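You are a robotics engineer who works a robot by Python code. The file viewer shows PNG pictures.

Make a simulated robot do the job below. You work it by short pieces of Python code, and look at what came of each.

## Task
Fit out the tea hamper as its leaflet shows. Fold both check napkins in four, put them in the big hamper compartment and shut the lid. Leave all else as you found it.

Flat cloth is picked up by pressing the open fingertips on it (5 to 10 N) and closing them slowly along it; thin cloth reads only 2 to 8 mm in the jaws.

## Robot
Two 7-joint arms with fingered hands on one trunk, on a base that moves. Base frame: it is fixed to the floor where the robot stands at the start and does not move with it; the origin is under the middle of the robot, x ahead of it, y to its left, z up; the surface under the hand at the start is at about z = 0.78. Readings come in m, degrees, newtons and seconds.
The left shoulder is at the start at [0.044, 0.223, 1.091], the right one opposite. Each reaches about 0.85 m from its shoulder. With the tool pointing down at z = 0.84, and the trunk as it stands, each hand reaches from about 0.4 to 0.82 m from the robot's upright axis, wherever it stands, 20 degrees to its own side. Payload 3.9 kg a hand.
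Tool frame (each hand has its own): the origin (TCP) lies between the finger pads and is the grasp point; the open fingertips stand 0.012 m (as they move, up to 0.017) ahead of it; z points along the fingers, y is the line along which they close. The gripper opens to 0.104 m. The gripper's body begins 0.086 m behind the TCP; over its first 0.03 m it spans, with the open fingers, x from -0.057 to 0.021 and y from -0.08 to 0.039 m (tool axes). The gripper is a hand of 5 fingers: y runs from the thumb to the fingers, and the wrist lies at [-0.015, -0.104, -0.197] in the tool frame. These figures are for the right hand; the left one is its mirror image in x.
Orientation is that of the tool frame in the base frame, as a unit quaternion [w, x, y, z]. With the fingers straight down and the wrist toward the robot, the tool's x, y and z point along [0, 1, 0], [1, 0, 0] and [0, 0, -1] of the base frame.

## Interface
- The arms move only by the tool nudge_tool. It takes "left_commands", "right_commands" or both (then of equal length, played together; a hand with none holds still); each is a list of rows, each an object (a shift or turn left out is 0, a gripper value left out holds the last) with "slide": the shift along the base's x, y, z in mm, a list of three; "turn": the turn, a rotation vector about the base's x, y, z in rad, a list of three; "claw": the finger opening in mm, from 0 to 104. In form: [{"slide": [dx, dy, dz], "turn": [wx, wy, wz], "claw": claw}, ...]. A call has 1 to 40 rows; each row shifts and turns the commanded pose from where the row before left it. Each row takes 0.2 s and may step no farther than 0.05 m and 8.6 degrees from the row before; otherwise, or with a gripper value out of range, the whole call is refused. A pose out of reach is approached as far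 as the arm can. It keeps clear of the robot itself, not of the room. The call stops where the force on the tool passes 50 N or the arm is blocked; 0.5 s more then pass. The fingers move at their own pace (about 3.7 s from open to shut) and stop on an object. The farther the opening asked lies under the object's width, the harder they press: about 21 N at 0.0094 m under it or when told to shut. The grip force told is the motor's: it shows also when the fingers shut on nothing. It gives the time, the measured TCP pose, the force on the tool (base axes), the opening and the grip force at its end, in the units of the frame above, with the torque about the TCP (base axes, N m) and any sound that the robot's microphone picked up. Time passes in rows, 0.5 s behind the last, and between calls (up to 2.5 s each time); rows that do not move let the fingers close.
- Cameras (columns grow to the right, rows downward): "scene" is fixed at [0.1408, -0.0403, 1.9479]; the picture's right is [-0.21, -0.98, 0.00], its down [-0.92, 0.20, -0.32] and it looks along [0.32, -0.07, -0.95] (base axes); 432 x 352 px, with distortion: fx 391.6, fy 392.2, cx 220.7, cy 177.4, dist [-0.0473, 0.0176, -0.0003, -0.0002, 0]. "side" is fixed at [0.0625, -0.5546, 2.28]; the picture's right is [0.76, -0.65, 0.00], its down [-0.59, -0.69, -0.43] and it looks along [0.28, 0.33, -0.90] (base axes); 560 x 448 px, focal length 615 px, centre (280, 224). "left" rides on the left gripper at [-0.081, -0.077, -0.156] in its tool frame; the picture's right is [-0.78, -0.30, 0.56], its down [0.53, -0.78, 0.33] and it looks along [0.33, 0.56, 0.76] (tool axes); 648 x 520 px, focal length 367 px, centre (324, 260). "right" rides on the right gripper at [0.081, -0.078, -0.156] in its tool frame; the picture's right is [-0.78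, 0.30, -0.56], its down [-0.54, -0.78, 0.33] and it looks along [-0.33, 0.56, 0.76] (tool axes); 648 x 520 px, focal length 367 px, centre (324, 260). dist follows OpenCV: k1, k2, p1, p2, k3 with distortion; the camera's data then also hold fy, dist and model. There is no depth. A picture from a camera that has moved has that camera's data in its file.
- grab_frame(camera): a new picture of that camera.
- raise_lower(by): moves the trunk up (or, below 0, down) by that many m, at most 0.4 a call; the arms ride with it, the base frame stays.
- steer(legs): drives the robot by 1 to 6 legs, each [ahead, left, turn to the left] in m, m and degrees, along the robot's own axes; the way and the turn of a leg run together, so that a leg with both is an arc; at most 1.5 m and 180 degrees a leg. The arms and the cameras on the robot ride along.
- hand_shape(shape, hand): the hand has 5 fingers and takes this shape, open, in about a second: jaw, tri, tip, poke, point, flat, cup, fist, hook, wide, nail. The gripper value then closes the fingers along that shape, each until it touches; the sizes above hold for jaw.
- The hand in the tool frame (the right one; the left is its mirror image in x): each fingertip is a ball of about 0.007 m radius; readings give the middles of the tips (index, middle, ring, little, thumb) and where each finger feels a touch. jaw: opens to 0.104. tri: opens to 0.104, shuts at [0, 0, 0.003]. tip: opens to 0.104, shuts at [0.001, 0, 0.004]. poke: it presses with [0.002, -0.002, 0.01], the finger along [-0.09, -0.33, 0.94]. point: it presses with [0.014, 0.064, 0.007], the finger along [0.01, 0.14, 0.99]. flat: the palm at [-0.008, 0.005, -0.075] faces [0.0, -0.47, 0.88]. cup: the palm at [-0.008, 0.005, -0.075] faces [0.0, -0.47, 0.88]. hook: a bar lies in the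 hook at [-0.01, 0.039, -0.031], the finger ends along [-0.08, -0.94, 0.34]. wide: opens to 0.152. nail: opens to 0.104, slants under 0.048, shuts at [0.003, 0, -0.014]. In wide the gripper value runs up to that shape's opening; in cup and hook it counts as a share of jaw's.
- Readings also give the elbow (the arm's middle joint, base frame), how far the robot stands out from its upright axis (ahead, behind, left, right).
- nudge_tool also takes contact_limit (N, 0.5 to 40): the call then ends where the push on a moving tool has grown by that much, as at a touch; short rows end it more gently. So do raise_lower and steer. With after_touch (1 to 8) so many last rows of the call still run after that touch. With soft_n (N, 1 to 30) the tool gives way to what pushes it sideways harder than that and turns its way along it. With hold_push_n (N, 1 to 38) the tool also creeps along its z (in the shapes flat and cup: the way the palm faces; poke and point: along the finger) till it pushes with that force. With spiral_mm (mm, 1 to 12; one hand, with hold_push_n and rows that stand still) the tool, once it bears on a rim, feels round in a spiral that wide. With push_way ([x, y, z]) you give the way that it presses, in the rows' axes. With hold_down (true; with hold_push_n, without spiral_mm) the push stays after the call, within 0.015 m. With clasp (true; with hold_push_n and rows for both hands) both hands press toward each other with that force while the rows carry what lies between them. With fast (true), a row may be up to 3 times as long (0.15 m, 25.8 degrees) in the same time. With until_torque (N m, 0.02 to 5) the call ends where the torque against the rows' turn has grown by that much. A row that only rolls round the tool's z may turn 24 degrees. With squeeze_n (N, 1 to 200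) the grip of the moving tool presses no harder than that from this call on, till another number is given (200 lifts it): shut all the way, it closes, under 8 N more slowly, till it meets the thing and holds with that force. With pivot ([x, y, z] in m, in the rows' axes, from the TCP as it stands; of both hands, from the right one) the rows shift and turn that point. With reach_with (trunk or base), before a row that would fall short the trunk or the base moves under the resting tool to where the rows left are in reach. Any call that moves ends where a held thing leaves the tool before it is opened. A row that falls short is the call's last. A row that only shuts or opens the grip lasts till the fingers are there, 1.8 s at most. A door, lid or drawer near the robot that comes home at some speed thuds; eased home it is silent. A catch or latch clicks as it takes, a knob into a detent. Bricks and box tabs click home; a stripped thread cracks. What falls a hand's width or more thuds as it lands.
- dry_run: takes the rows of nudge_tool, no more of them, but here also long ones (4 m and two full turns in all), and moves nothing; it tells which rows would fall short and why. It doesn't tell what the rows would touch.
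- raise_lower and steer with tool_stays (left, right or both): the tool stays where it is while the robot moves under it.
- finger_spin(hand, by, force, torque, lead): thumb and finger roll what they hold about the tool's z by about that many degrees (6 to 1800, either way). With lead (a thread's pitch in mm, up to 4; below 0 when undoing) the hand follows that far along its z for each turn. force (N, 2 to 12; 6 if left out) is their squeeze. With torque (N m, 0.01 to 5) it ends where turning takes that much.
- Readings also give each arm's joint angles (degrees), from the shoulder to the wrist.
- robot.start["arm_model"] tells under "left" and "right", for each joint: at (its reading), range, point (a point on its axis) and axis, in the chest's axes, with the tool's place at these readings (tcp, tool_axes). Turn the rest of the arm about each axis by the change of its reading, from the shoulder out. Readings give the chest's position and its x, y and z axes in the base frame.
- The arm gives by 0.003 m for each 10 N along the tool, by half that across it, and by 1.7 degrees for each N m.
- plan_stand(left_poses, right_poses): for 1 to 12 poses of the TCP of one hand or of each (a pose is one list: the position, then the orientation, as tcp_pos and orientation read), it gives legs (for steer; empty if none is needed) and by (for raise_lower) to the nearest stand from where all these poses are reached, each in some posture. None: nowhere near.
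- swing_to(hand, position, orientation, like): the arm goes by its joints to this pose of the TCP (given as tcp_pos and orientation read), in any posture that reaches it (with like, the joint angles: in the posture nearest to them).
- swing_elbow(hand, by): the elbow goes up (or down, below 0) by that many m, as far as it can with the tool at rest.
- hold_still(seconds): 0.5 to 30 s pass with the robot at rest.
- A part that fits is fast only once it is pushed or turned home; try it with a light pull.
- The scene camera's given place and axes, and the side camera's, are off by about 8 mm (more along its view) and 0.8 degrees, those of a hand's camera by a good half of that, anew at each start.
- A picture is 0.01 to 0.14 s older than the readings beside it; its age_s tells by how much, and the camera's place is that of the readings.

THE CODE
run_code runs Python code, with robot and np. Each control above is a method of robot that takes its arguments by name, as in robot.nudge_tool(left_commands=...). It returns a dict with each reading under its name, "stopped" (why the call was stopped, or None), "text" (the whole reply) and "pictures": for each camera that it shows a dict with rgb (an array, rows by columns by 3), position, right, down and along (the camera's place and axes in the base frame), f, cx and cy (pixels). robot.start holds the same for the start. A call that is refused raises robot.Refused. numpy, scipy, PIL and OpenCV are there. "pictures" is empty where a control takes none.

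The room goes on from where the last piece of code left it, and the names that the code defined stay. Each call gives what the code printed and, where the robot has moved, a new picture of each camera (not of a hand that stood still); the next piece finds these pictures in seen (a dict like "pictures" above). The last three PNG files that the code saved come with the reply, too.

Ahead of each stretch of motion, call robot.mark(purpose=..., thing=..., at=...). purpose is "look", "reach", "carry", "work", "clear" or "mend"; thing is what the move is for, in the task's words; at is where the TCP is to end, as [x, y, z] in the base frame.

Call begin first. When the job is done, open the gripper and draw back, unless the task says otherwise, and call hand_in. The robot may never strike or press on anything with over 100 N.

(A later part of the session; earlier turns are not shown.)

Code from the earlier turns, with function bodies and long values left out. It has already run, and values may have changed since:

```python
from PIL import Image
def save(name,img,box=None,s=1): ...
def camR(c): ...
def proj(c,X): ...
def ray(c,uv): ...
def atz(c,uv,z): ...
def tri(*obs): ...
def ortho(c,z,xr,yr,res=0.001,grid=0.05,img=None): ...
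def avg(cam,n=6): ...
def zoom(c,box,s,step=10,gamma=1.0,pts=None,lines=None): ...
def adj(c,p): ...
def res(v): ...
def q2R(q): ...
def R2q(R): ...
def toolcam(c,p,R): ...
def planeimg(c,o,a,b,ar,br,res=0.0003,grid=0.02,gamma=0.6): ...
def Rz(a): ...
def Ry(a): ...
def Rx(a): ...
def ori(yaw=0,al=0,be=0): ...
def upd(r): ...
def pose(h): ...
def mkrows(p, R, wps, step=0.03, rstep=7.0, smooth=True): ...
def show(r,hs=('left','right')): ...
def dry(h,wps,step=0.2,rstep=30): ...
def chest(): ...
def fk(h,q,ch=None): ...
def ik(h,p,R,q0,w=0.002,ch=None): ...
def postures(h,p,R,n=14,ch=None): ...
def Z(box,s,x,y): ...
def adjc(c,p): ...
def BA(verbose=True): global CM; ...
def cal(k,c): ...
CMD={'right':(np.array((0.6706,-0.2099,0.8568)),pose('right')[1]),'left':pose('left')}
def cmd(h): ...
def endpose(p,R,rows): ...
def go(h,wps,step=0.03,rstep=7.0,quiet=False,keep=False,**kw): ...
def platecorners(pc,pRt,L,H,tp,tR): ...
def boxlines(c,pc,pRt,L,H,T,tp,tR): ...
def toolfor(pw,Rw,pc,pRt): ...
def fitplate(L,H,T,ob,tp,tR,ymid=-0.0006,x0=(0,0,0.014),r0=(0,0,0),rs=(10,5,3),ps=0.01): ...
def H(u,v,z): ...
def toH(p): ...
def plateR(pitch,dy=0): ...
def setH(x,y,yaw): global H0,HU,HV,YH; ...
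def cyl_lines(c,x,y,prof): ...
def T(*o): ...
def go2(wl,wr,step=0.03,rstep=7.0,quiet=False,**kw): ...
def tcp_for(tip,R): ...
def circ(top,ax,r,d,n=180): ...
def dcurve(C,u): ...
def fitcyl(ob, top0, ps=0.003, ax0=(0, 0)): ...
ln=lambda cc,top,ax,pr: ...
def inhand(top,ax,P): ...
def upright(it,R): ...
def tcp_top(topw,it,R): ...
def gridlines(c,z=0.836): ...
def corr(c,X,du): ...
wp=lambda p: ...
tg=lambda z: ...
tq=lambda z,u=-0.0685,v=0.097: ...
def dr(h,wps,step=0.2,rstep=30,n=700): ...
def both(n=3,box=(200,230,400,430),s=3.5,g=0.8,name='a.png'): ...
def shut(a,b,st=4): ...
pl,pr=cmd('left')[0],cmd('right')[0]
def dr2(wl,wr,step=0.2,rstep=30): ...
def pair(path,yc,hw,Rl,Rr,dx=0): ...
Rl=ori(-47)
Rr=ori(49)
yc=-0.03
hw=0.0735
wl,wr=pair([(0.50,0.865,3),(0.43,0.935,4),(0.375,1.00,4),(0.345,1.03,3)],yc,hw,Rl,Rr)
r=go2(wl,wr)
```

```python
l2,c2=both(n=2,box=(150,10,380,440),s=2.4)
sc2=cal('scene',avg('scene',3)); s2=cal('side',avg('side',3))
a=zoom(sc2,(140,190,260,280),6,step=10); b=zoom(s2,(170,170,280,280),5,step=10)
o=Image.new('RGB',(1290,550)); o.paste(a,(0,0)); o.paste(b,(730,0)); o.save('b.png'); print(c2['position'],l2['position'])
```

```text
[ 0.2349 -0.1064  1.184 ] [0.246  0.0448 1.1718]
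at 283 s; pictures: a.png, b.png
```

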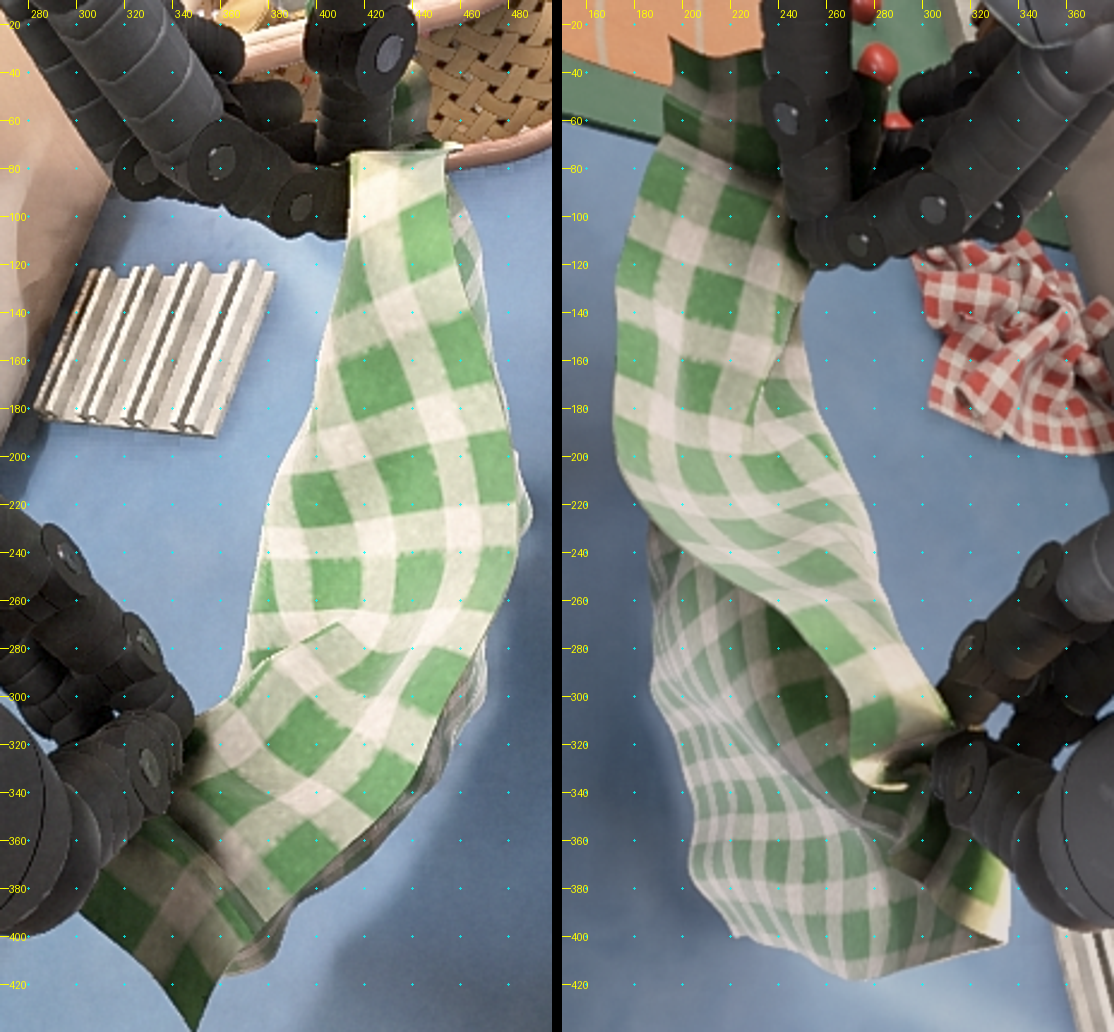

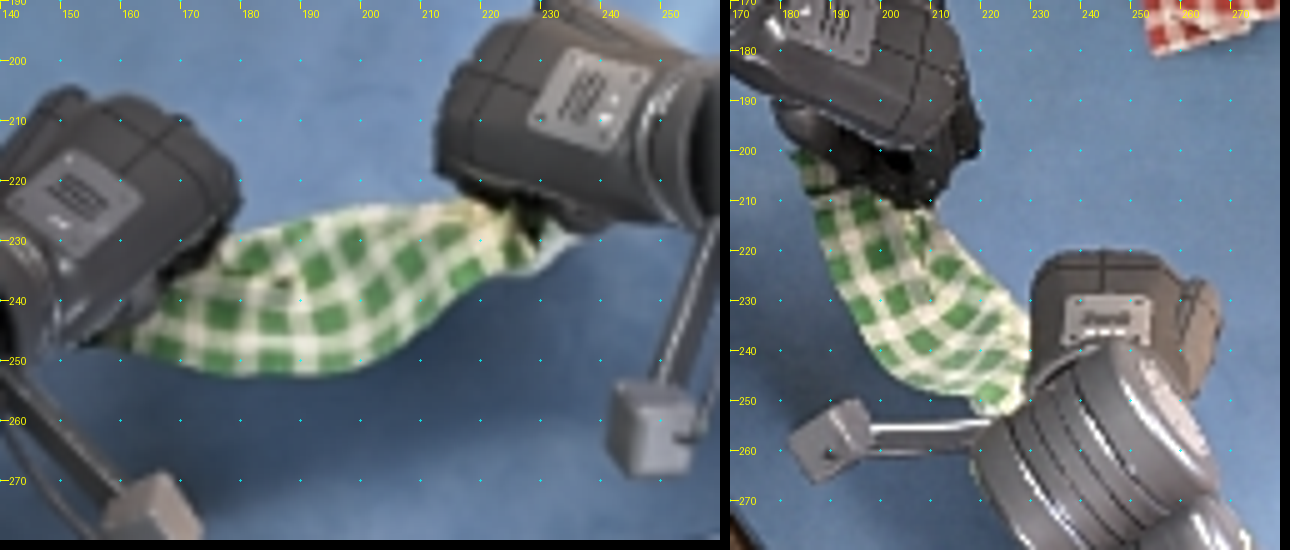

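```python
robot.mark(purpose='work',thing='green check napkin',at=[0.545,-0.10,0.84])
wl,wr=pair([(0.352,1.012,1),(0.385,0.985,3),(0.44,0.94,4),(0.50,0.885,4),(0.545,0.845,4)],yc,hw,Rl,Rr)
r=go2(wl,wr)
def tops(xr=(0.26,0.62),yr=(-0.22,0.16),z=0.783,res=0.00055,n=2,cams=('left','right','side','scene'),name='a.png'):
    cs=[cal(k,avg(k,n)) for k in cams]
    ims=[ortho(k,z,xr,yr,res=res,grid=0.02) for k in cs]
    o=Image.new('RGB',(2*ims[0].width+10,((len(ims)+1)//2)*(ims[0].height+10)))
    for i,m in enumerate(ims): o.paste(m,((i%2)*(m.width+10),(i//2)*(m.height+10)))
    o.save(name); return cs
cs=tops()
```

```text
t 287.0 stopped: None
left [0.545  0.0442 0.8413] y [ 0.681 -0.732 -0.004] z [-0.003  0.003 -1.   ] F [-0.8, 0.1, 1.1] M [0.05, -0.06, 0.04] w 0.0014 g 20.8 q [81.3, 33.0, -77.9, 95.9, 67.8, -59.2, 16.2] el [0.32, 0.385, 1.019]
right [ 0.5446 -0.1044  0.8412] y [ 0.656  0.755 -0.007] z [-0.006 -0.004 -1.   ] F [-0.1, -0.2, -0.3] M [0.05, -0.01, 0.01] w 0.0035 g 21.5 q [79.7, 41.2, -75.3, 97.3, 74.3, -58.3, 5.7] el [0.293, -0.424, 1.02]
   left joints allow a turn about the tool's z of : [120.0, -180.0]
   right joints allow a turn about the tool's z of : [180.0, -150.0]
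at 287 s; pictures: scene, right, left, side, a.png
```

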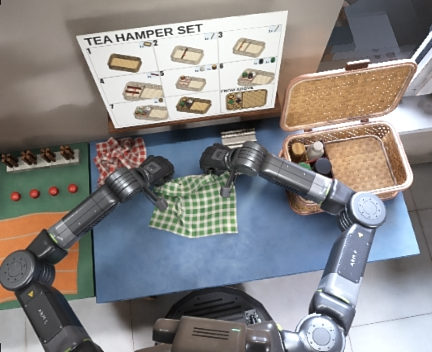

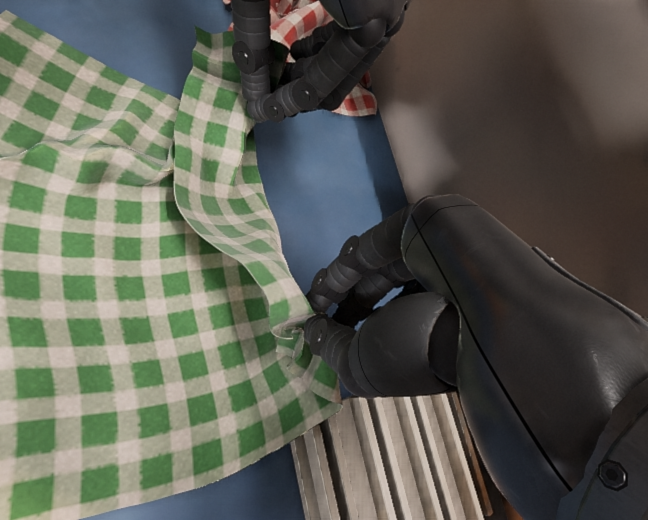

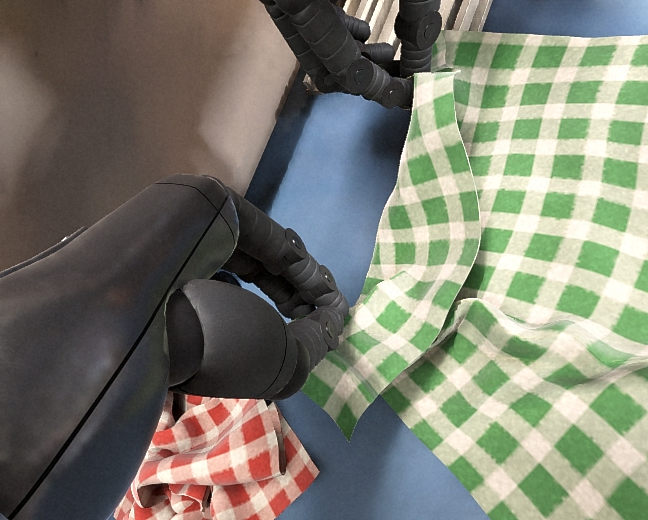

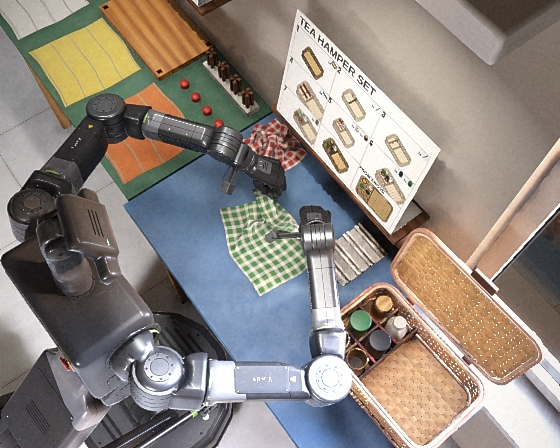

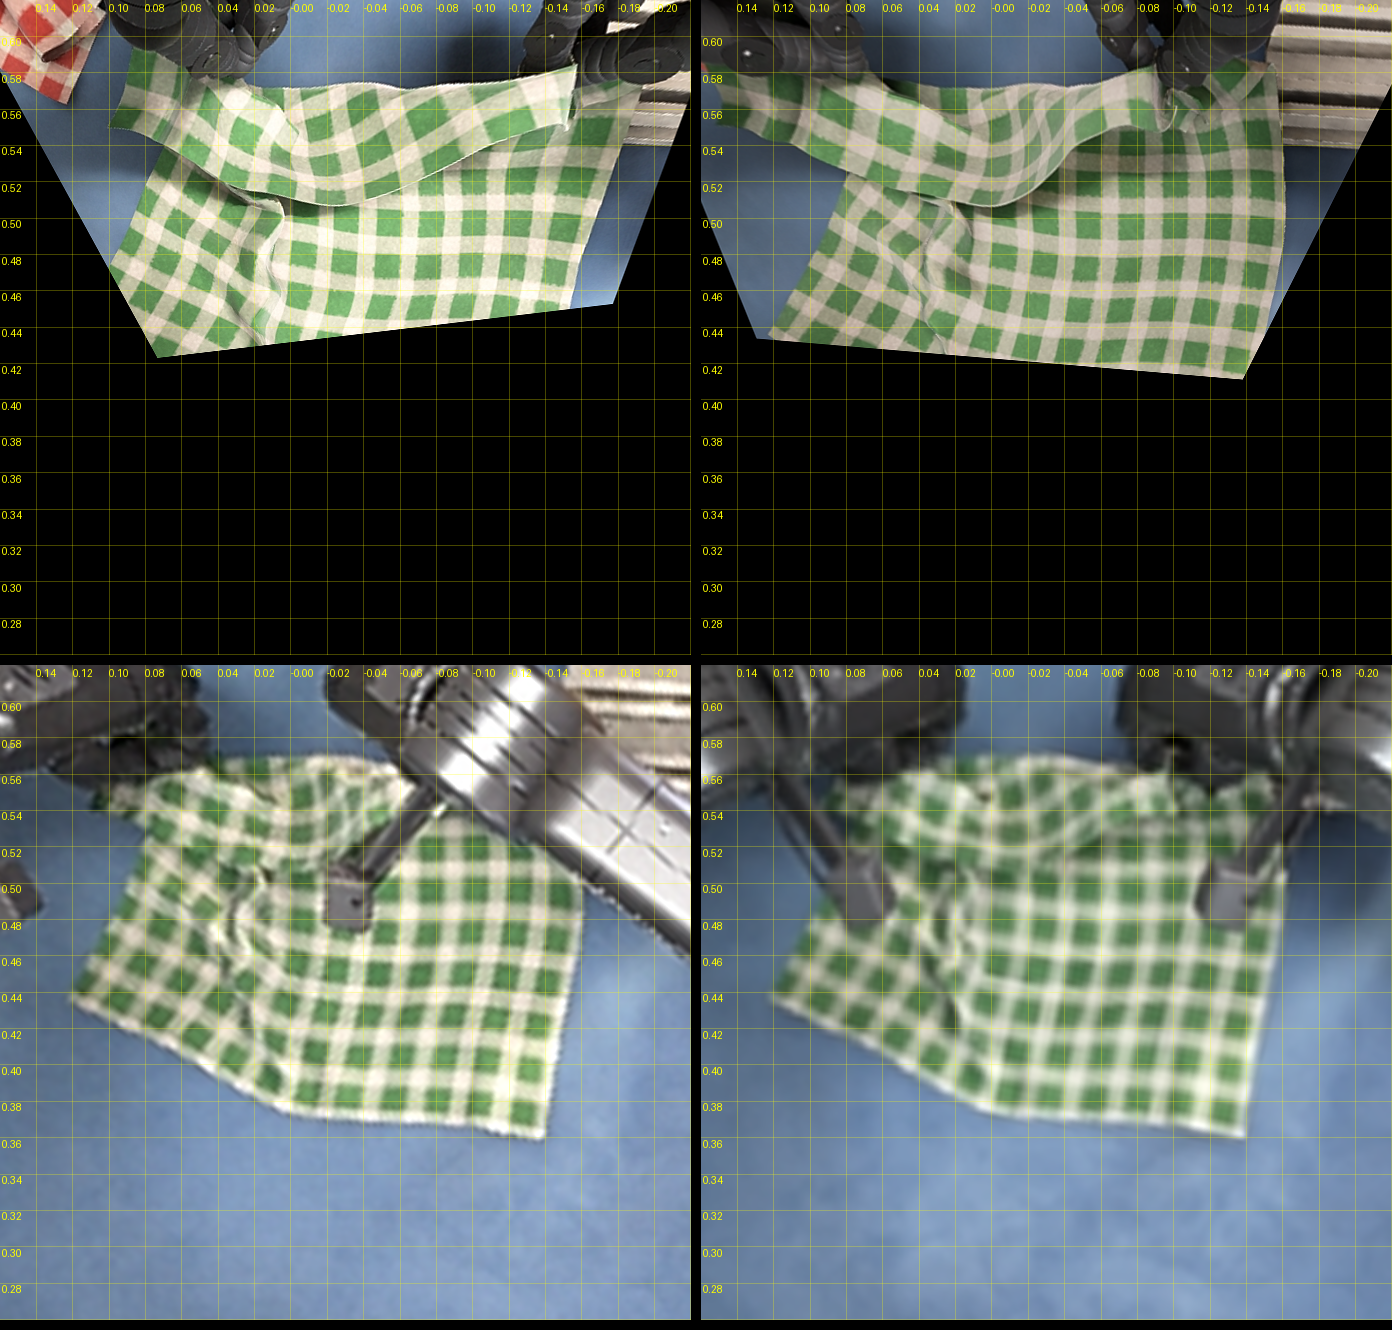

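```python
robot.mark(purpose='mend',thing='green check napkin',at=[0.335,-0.115,1.03])
hw=0.085; yc=-0.025
wl,wr=pair([(0.50,0.895,3),(0.42,0.975,4),(0.36,1.025,3),(0.335,1.035,2)],yc,hw,Rl,Rr)
wl[0]['p'][1]=0.054; wr[0]['p'][1]=-0.106
r=go2(wl,wr)
l2,c2=both(n=2,box=(130,0,400,460),s=2.2)
sc2=cal('scene',avg('scene',2)); s2=cal('side',avg('side',2))
a=zoom(sc2,(140,190,260,280),6,step=10); b=zoom(s2,(160,170,280,290),4.6,step=10)
o=Image.new('RGB',(1290,550)); o.paste(a,(0,0)); o.paste(b,(730,0)); o.save('b.png')
```

```text
t 290.2 stopped: None
left [0.3346 0.0609 1.0322] y [ 0.683 -0.731 -0.003] z [ 0.     0.004 -1.   ] F [-0.5, -0.6, 0.6] M [0.1, -0.04, 0.04] w 0.0014 g 21.8 q [103.4, 42.7, -63.3, 134.9, 88.6, -83.3, 47.7] el [0.294, 0.432, 1.13]
right [ 0.3339 -0.1107  1.0314] y [ 0.654  0.756 -0.006] z [-0.004 -0.005 -1.   ] F [0.0, -0.3, -0.2] M [0.06, 0.01, 0.01] w 0.0026 g 21.0 q [101.1, 54.0, -60.4, 136.3, 94.9, -80.9, 36.5] el [0.249, -0.478, 1.117]
   left joints allow a turn about the tool's z of : [210.0, -170.0]
   right joints allow a turn about the tool's z of : [180.0, -210.0]
at 291 s; pictures: scene, right, left, side, a.png, b.png
```

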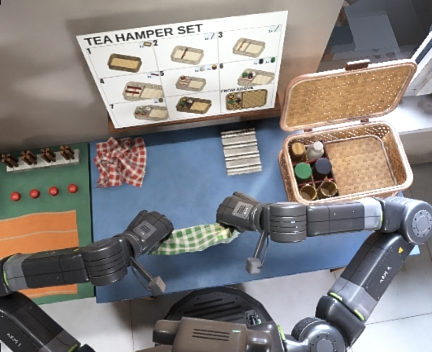

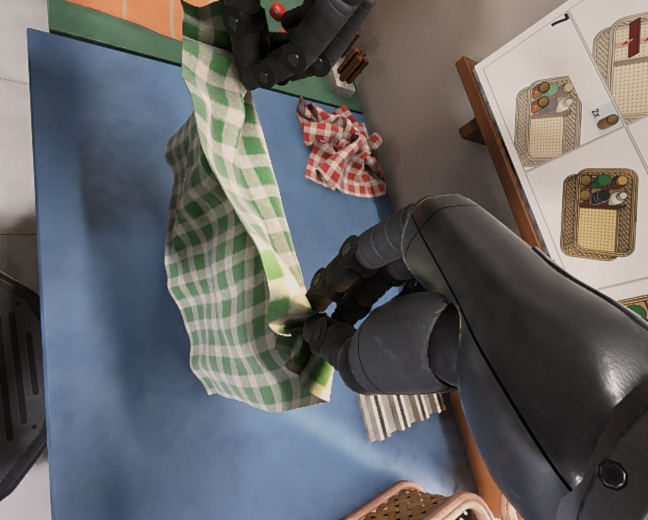

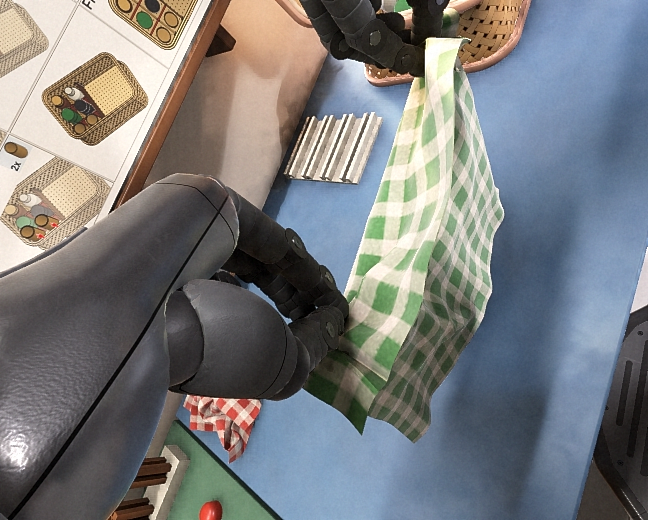

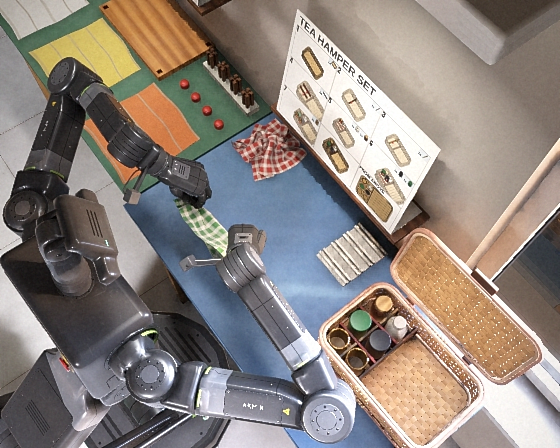

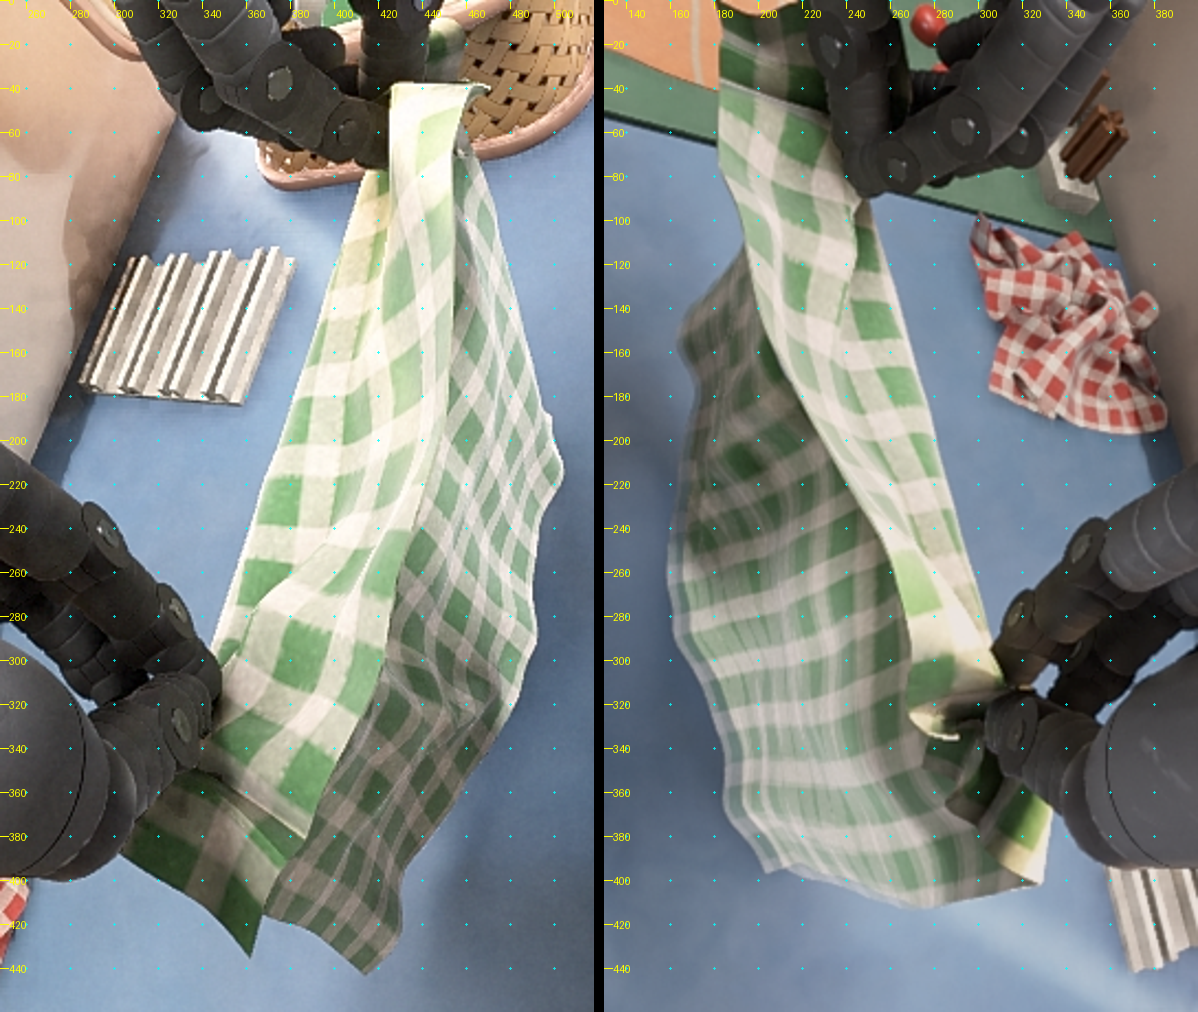

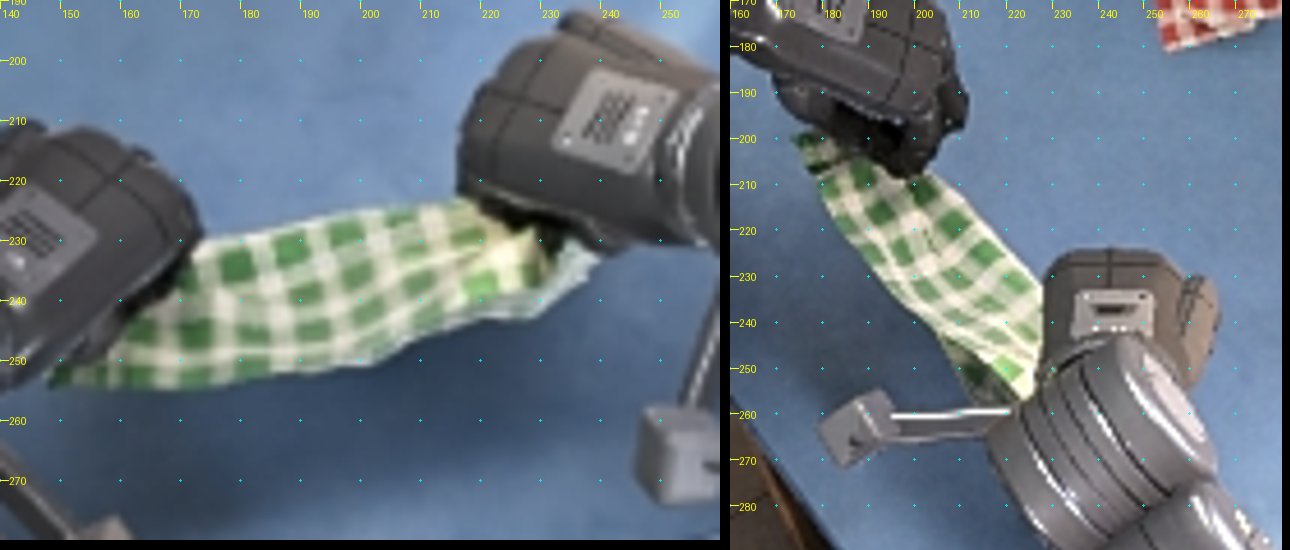

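```python
A=lambda *a:np.array(a,float)
print(tri((l2,A(415,443)),(c2,A(165,153))))
print(tri((l2,A(497,188)),(c2,A(204,396))))
print(tri((l2,A(492,290)),(c2,A(160,255))))
print(tri((l2,A(504,214)),(c2,A(184,360))))
print(tri((l2,A(362,435)),(c2,A(182,-5))))
```

```text
(array([0.3539, 0.1338, 0.8137]), [[4.5, 1.8], [3.9, -0.5]])
(array([ 0.3411, -0.1331,  0.8064]), [[4.5, 0.6], [4.5, -1.5]])
(array([ 0.3074, -0.008 ,  0.8766]), [[2.5, 0.6], [2.3, -0.4]])
(array([ 0.3239, -0.0954,  0.8259]), [[4.0, 0.6], [4.0, -1.1]])
(array([0.3064, 0.0971, 1.031 ]), [[-1.0, -0.4], [-0.7, 0.0]])
at 291 s; pictures: none, as the robot has not moved
```

```python
robot.mark(purpose='work',thing='green check napkin',at=[0.53,-0.11,0.85])
wl,wr=pair([(0.342,1.014,2),(0.385,0.983,4),(0.44,0.937,4),(0.495,0.887,4),(0.53,0.853,3)],yc,hw,Rl,Rr)
r=go2(wl,wr)
cs=tops(xr=(0.30,0.62),yr=(-0.20,0.18))
```

```text
t 295.4 stopped: None
left [0.5298 0.0608 0.8499] y [ 0.681 -0.732 -0.004] z [-0.003  0.003 -1.   ] F [-0.2, -0.1, 0.5] M [0.02, 0.01, 0.0] w 0.0014 g 20.8 q [81.2, 36.8, -77.1, 100.6, 68.3, -60.1, 17.0] el [0.309, 0.404, 1.023]
right [ 0.5293 -0.1108  0.849 ] y [ 0.654  0.756 -0.007] z [-0.006 -0.004 -1.   ] F [-0.3, 0.0, 0.1] M [0.02, -0.02, 0.0] w 0.0026 g 20.7 q [79.8, 43.7, -75.1, 101.3, 74.3, -58.9, 7.4] el [0.284, -0.436, 1.025]
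   left joints allow a turn about the tool's z of : [160.0, -170.0]
   right joints allow a turn about the tool's z of : [170.0, -160.0]
at 295 s; pictures: scene, right, left, side, a.png
```

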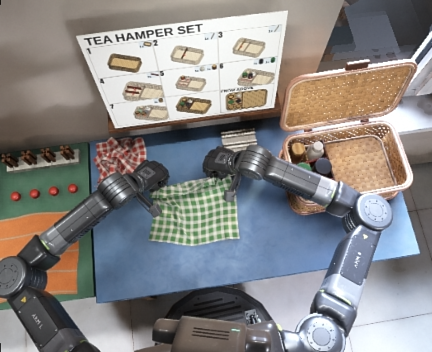

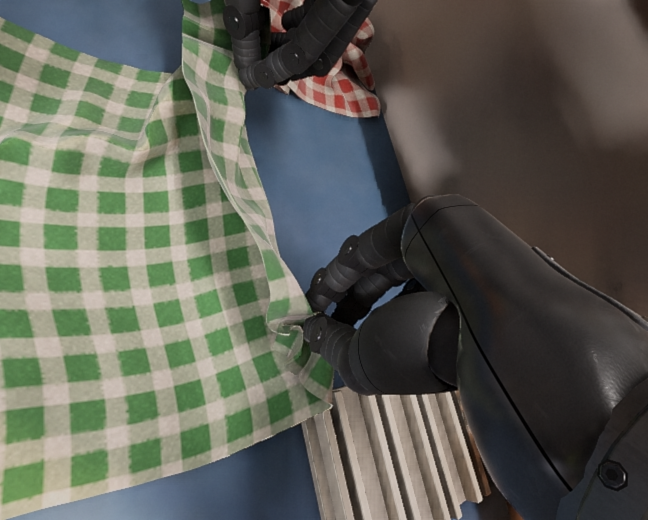

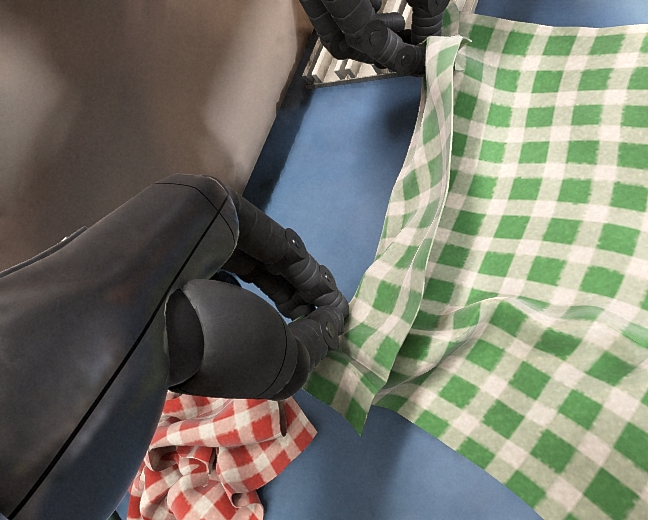

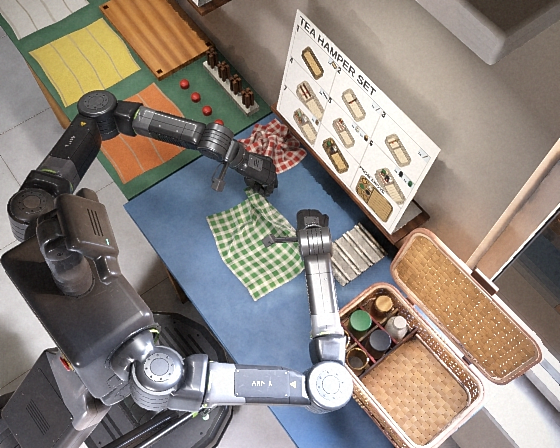

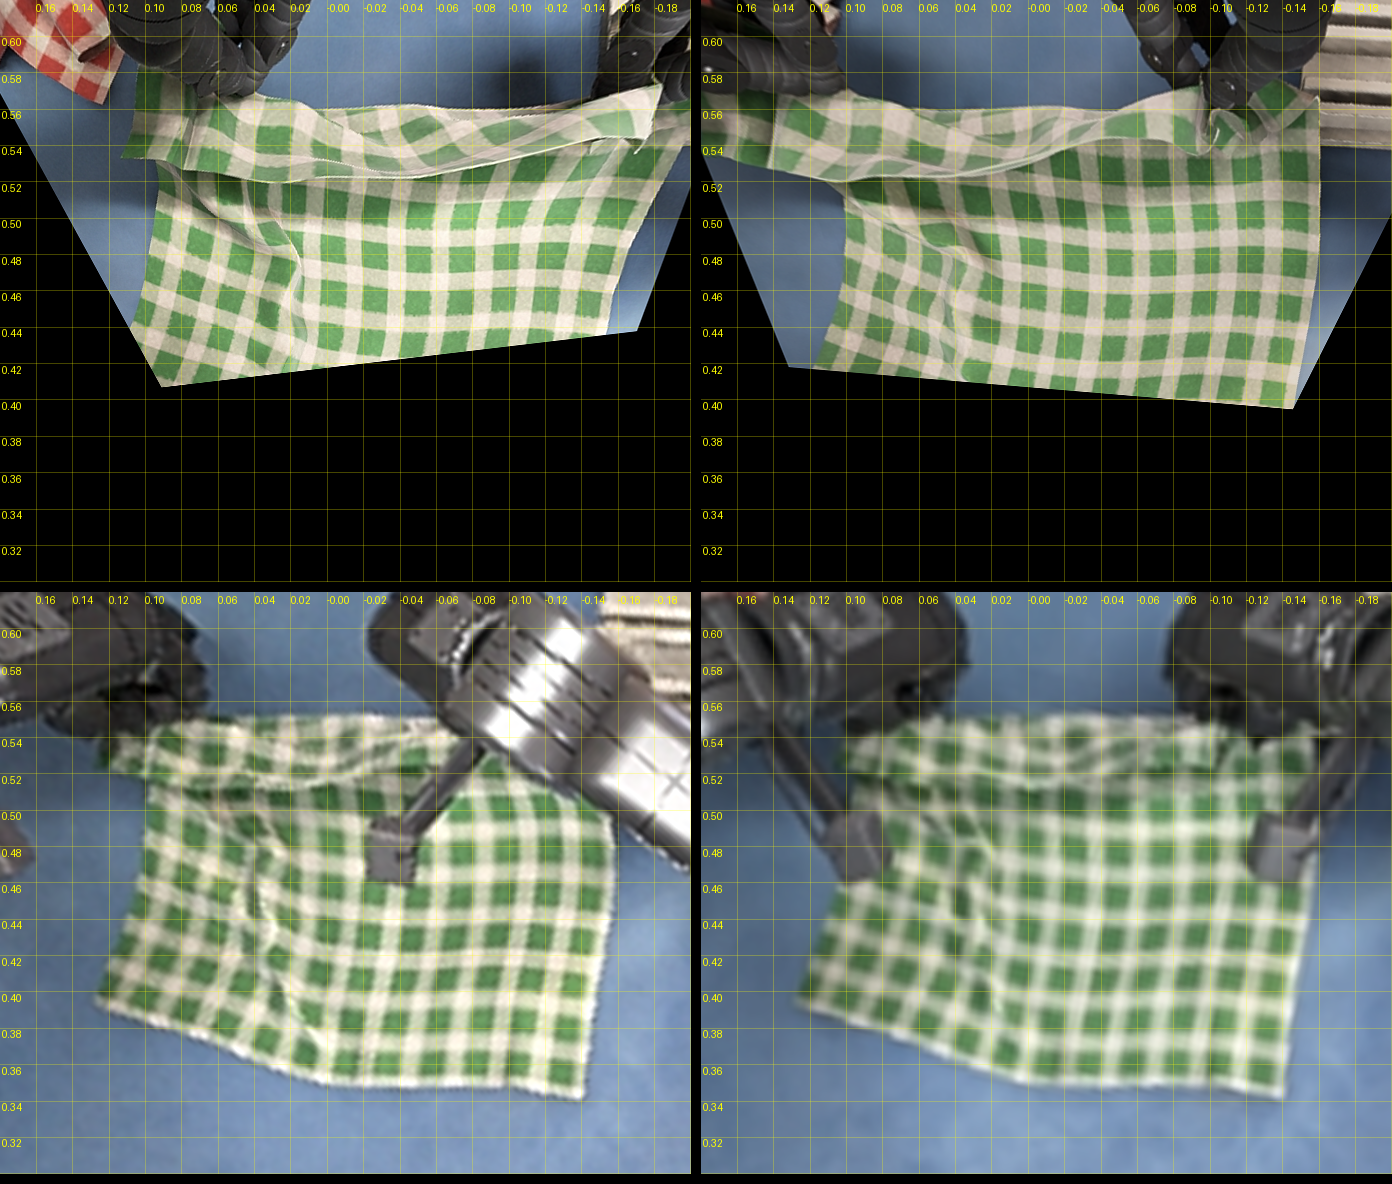

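```python
yc=-0.022
wl,wr=pair([(0.585,0.852,5)],yc,hw,Rl,Rr)
r=go2(wl,wr)
cs=tops(xr=(0.33,0.65),yr=(-0.20,0.18))
```

```text
t 296.8 stopped: None
left [0.585  0.0637 0.8487] y [ 0.681 -0.732 -0.004] z [-0.003  0.003 -1.   ] F [-0.3, -0.1, 1.0] M [0.07, -0.01, 0.02] w 0.0014 g 20.9 q [83.2, 31.8, -77.1, 86.6, 73.9, -58.2, 6.9] el [0.326, 0.379, 1.027]
right [ 0.5838 -0.107   0.8485] y [ 0.654  0.756 -0.009] z [-0.007 -0.006 -1.   ] F [-0.2, 0.1, -0.4] M [0.01, -0.02, 0.0] w 0.0026 g 20.7 q [82.2, 37.2, -75.4, 87.2, 78.9, -58.4, -1.3] el [0.309, -0.406, 1.026]
   left joints allow a turn about the tool's z of : [80.0, -160.0]
   right joints allow a turn about the tool's z of : [170.0, -80.0]
at 297 s; pictures: scene, right, left, side, a.png
```

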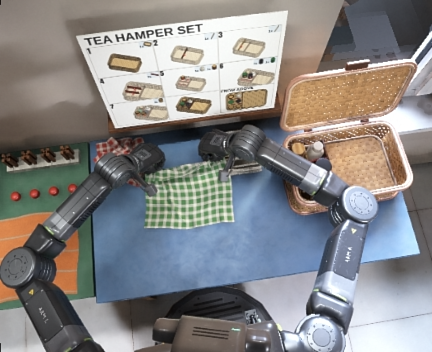

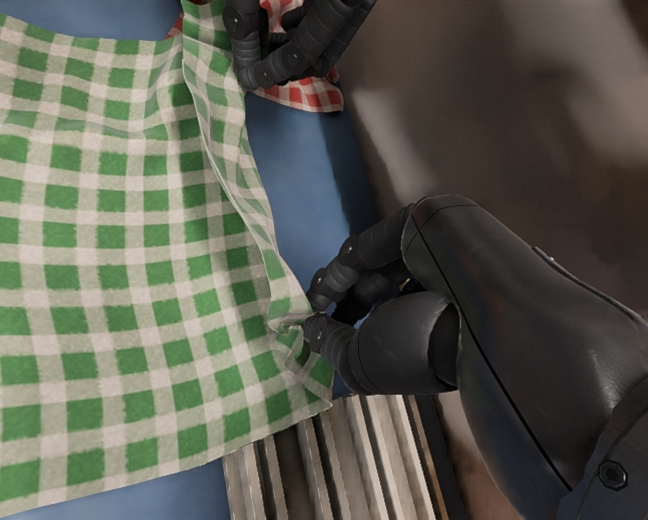

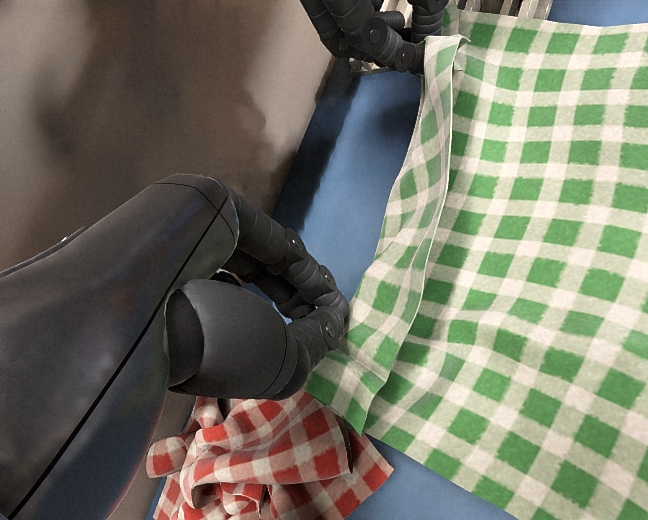

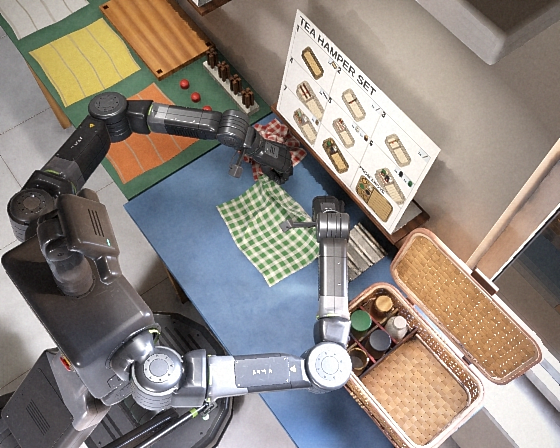

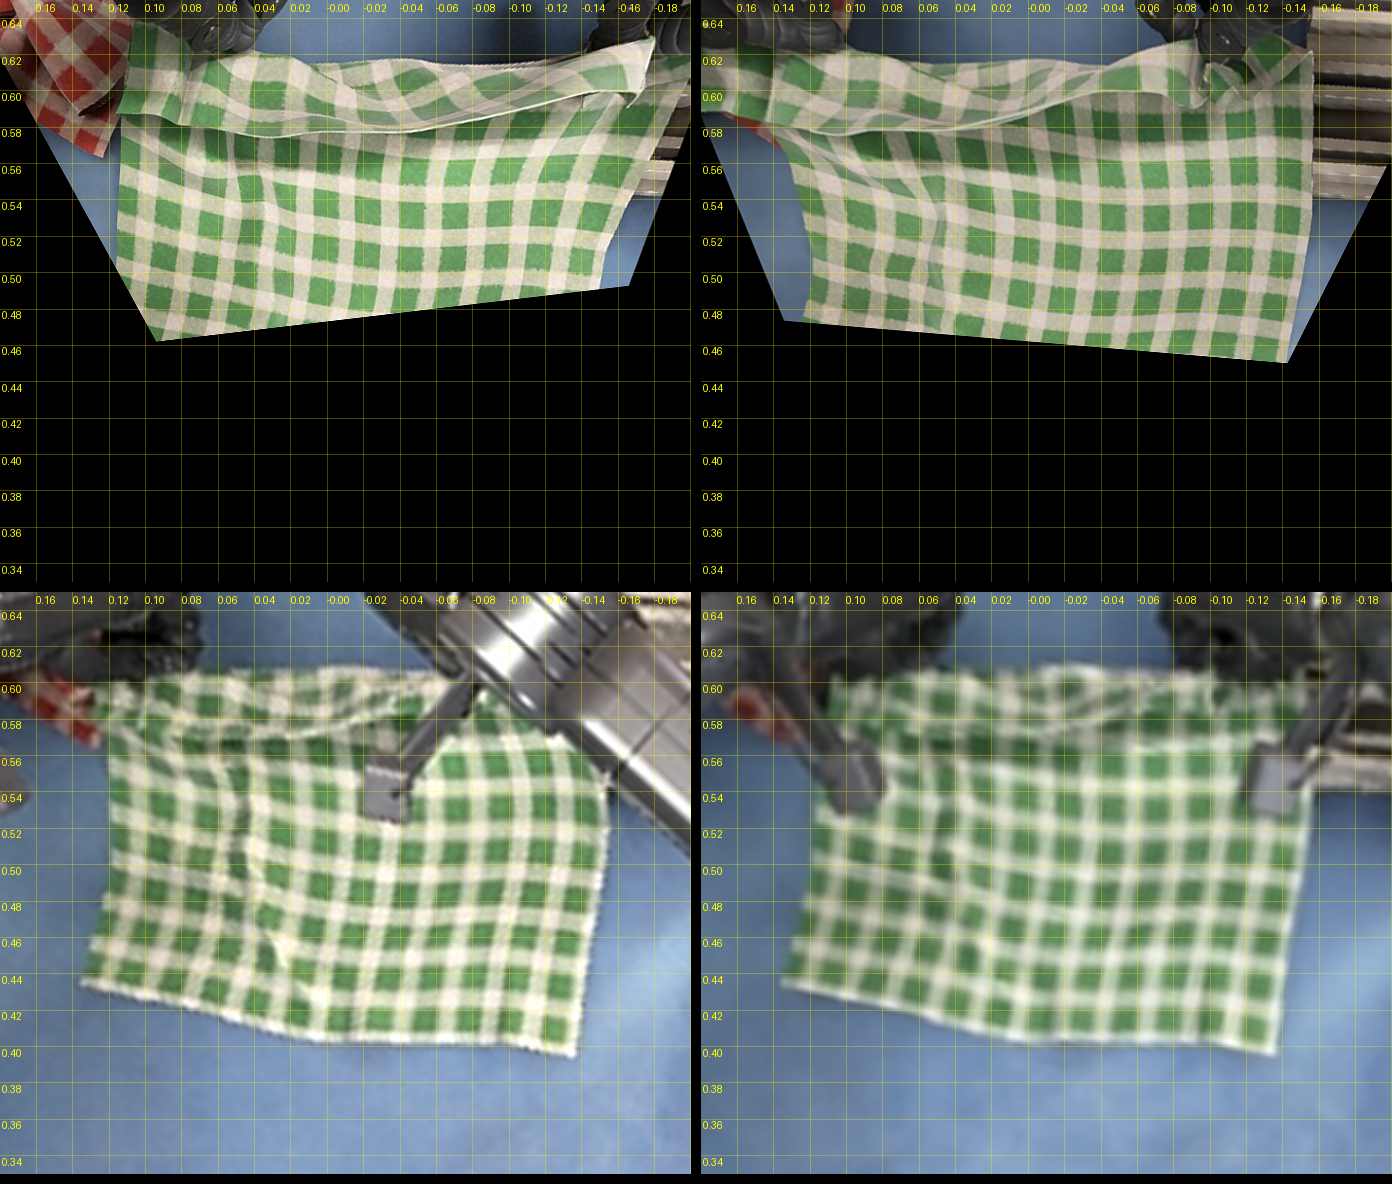

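```python
Rl=ori(-56); Rr=ori(40)
fl=np.array([0.490,0.075,0.815]); fr=np.array([0.457,-0.094,0.815])
robot.mark(purpose='work',thing='green check napkin',at=[0.457,-0.094,0.80])
pl,pr=pose('left')[0],pose('right')[0]; CMD['left']=pose('left'); CMD['right']=pose('right')
mid=lambda a,b,t,z:np.r_[(a+(b-a)*t)[:2],z]
r=go2([dict(p=mid(pl,fl,0.4,0.852),R=ori(-51),n=4),dict(p=mid(pl,fl,0.78,0.836),R=ori(-55),n=4),dict(p=fl,R=Rl,n=3)],
      [dict(p=mid(pr,fr,0.4,0.856),R=ori(45),n=4),dict(p=mid(pr,fr,0.78,0.84),R=ori(41),n=4),dict(p=fr,R=Rr,n=3)])
cs=tops(xr=(0.33,0.65),yr=(-0.20,0.18),z=0.786)
```

```text
t 299.8 stopped: None
left [0.4899 0.0755 0.8152] y [ 0.563 -0.826 -0.003] z [ 0.001  0.004 -1.   ] F [-0.3, -0.4, 1.2] M [0.12, -0.02, 0.03] w 0.0014 g 20.8 q [77.4, 42.4, -79.1, 106.7, 70.5, -55.3, 8.5] el [0.286, 0.429, 1.009]
right [ 0.4574 -0.0947  0.815 ] y [0.767 0.642 0.003] z [-0.     0.004 -1.   ] F [0.1, 0.0, 0.0] M [0.0, 0.03, 0.02] w 0.0025 g 20.9 q [75.0, 47.6, -79.2, 119.3, 54.4, -60.5, 35.1] el [0.264, -0.452, 1.007]
   left joints allow a turn about the tool's z of : [170.0, -160.0]
   right joints allow a turn about the tool's z of : [130.0, -200.0]
at 300 s; pictures: scene, right, left, side, a.png
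```

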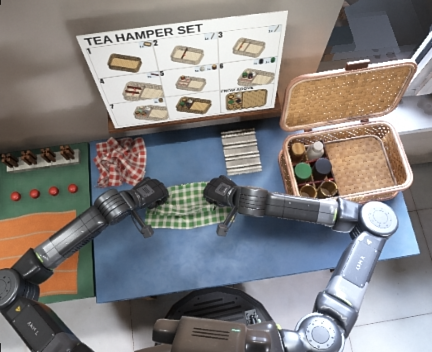

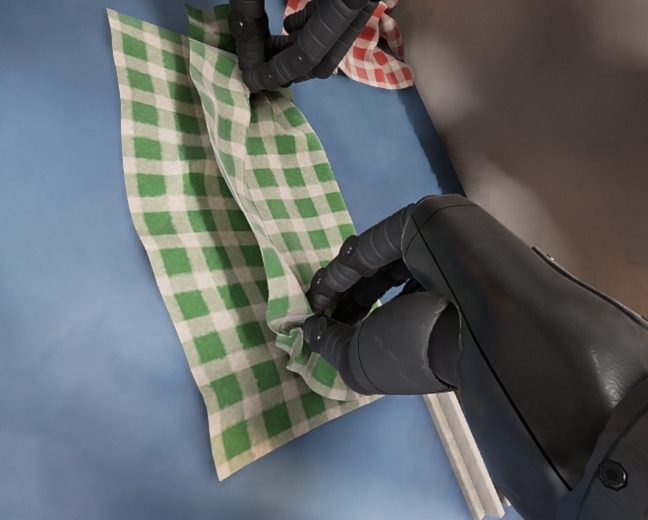

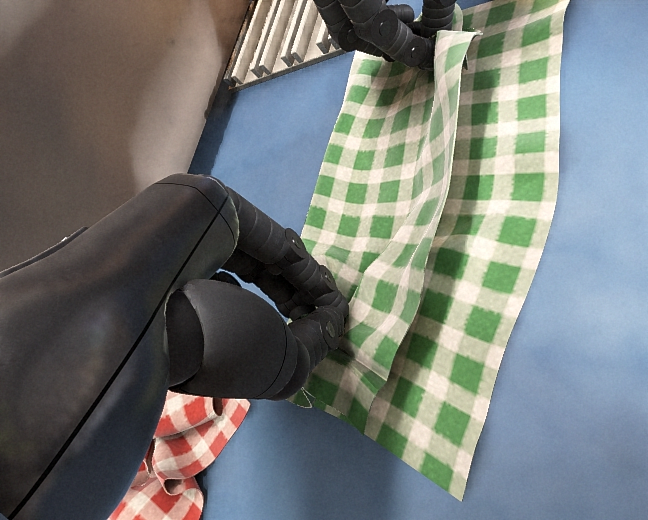

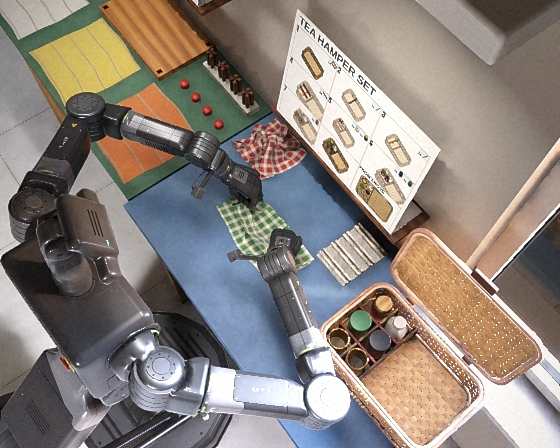

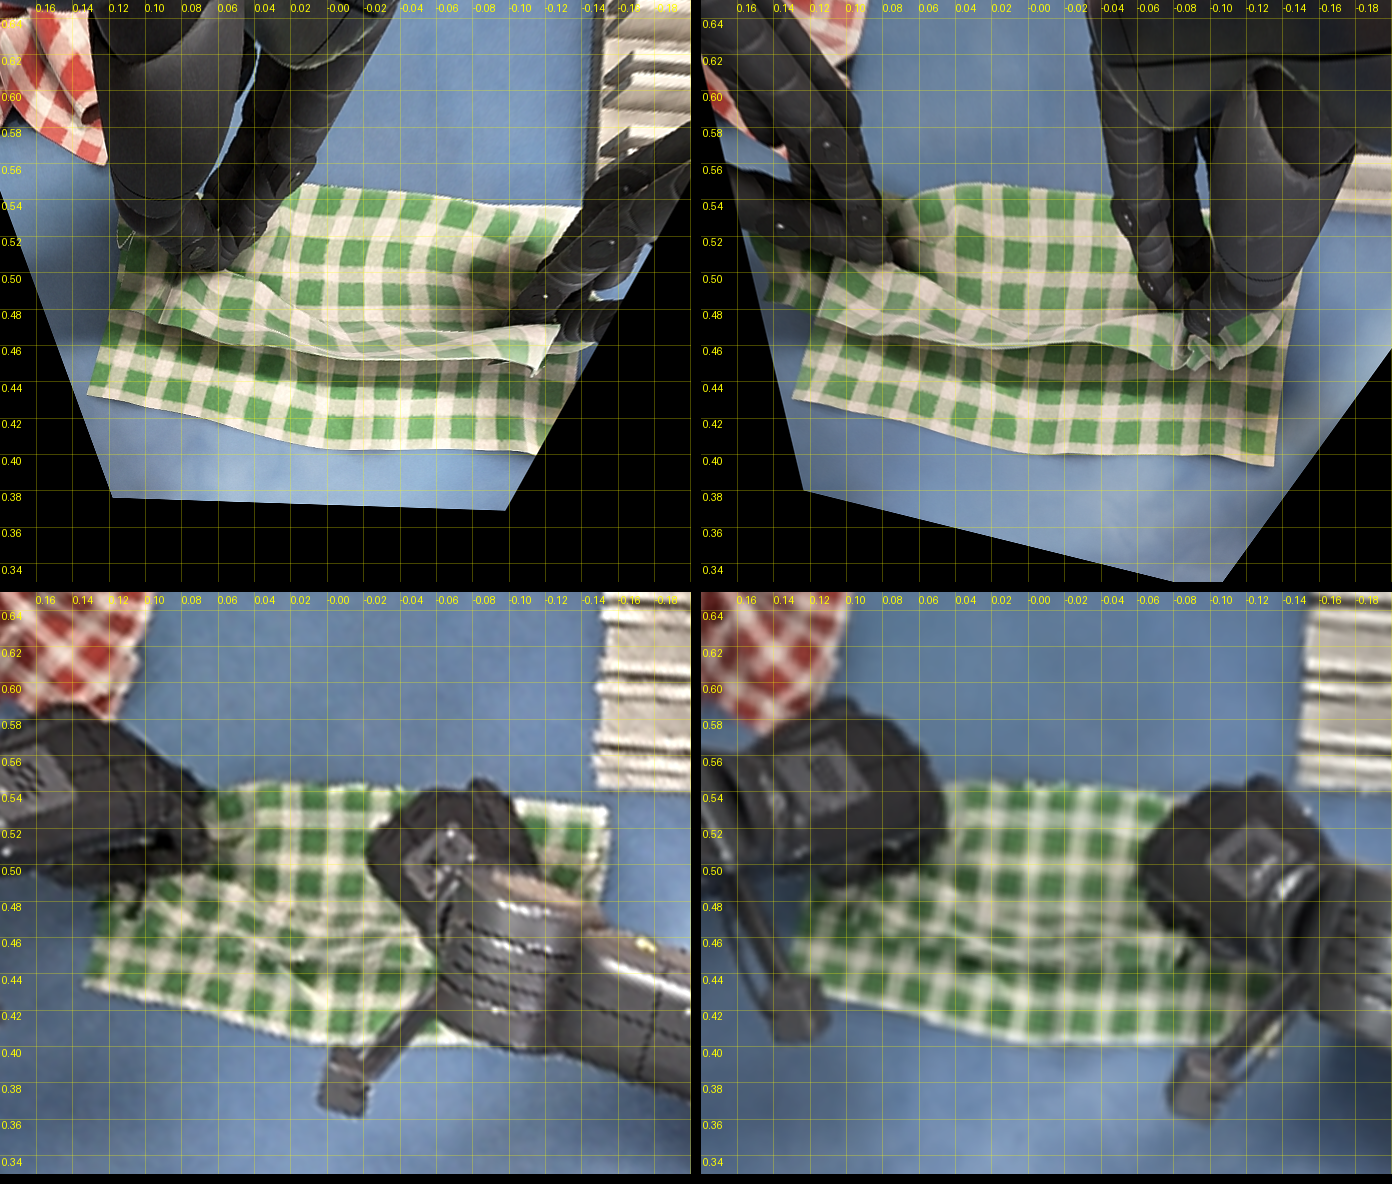

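```python
fl=np.array([0.487,0.077,0.799]); fr=np.array([0.453,-0.095,0.799])
r=go2([dict(p=fl,n=3)],[dict(p=fr,n=3)],quiet=True)
robot.mark(purpose='clear',thing='green check napkin',at=[0.43,-0.12,0.85])
r=go2([dict(p=fl-Rl[:,1]*0.016,claw=36,n=6),dict(p=fl-Rl[:,1]*0.022+[0,0,0.015],n=2),dict(p=fl-Rl[:,1]*0.03+[0,0,0.055],n=2)],
      [dict(p=fr-Rr[:,1]*0.016,claw=36,n=6),dict(p=fr-Rr[:,1]*0.022+[0,0,0.015],n=2),dict(p=fr-Rr[:,1]*0.03+[0,0,0.055],n=2)])
cs=tops(xr=(0.33,0.65),yr=(-0.20,0.18),z=0.786)
```

```text
t 303.4 stopped: None
left [0.4693 0.1023 0.8541] y [ 0.563 -0.826 -0.006] z [-0.002  0.006 -1.   ] F [-0.3, 0.6, 0.5] M [-0.06, -0.04, 0.0] w 0.0367 g 0.1 q [80.6, 48.6, -77.1, 113.2, 75.2, -58.3, 8.5] el [0.267, 0.456, 1.031]
right [ 0.4303 -0.1149  0.8543] y [0.767 0.642 0.001] z [-0.001  0.003 -1.   ] F [-0.3, 0.2, -0.3] M [0.0, -0.04, -0.04] w 0.0359 g 0.1 q [77.5, 53.2, -75.9, 126.8, 59.5, -64.2, 35.5] el [0.245, -0.474, 1.026]
   left joints allow a turn about the tool's z of : [180.0, -150.0]
   right joints allow a turn about the tool's z of : [120.0, -210.0]
at 303 s; pictures: scene, right, left, side, a.png
```

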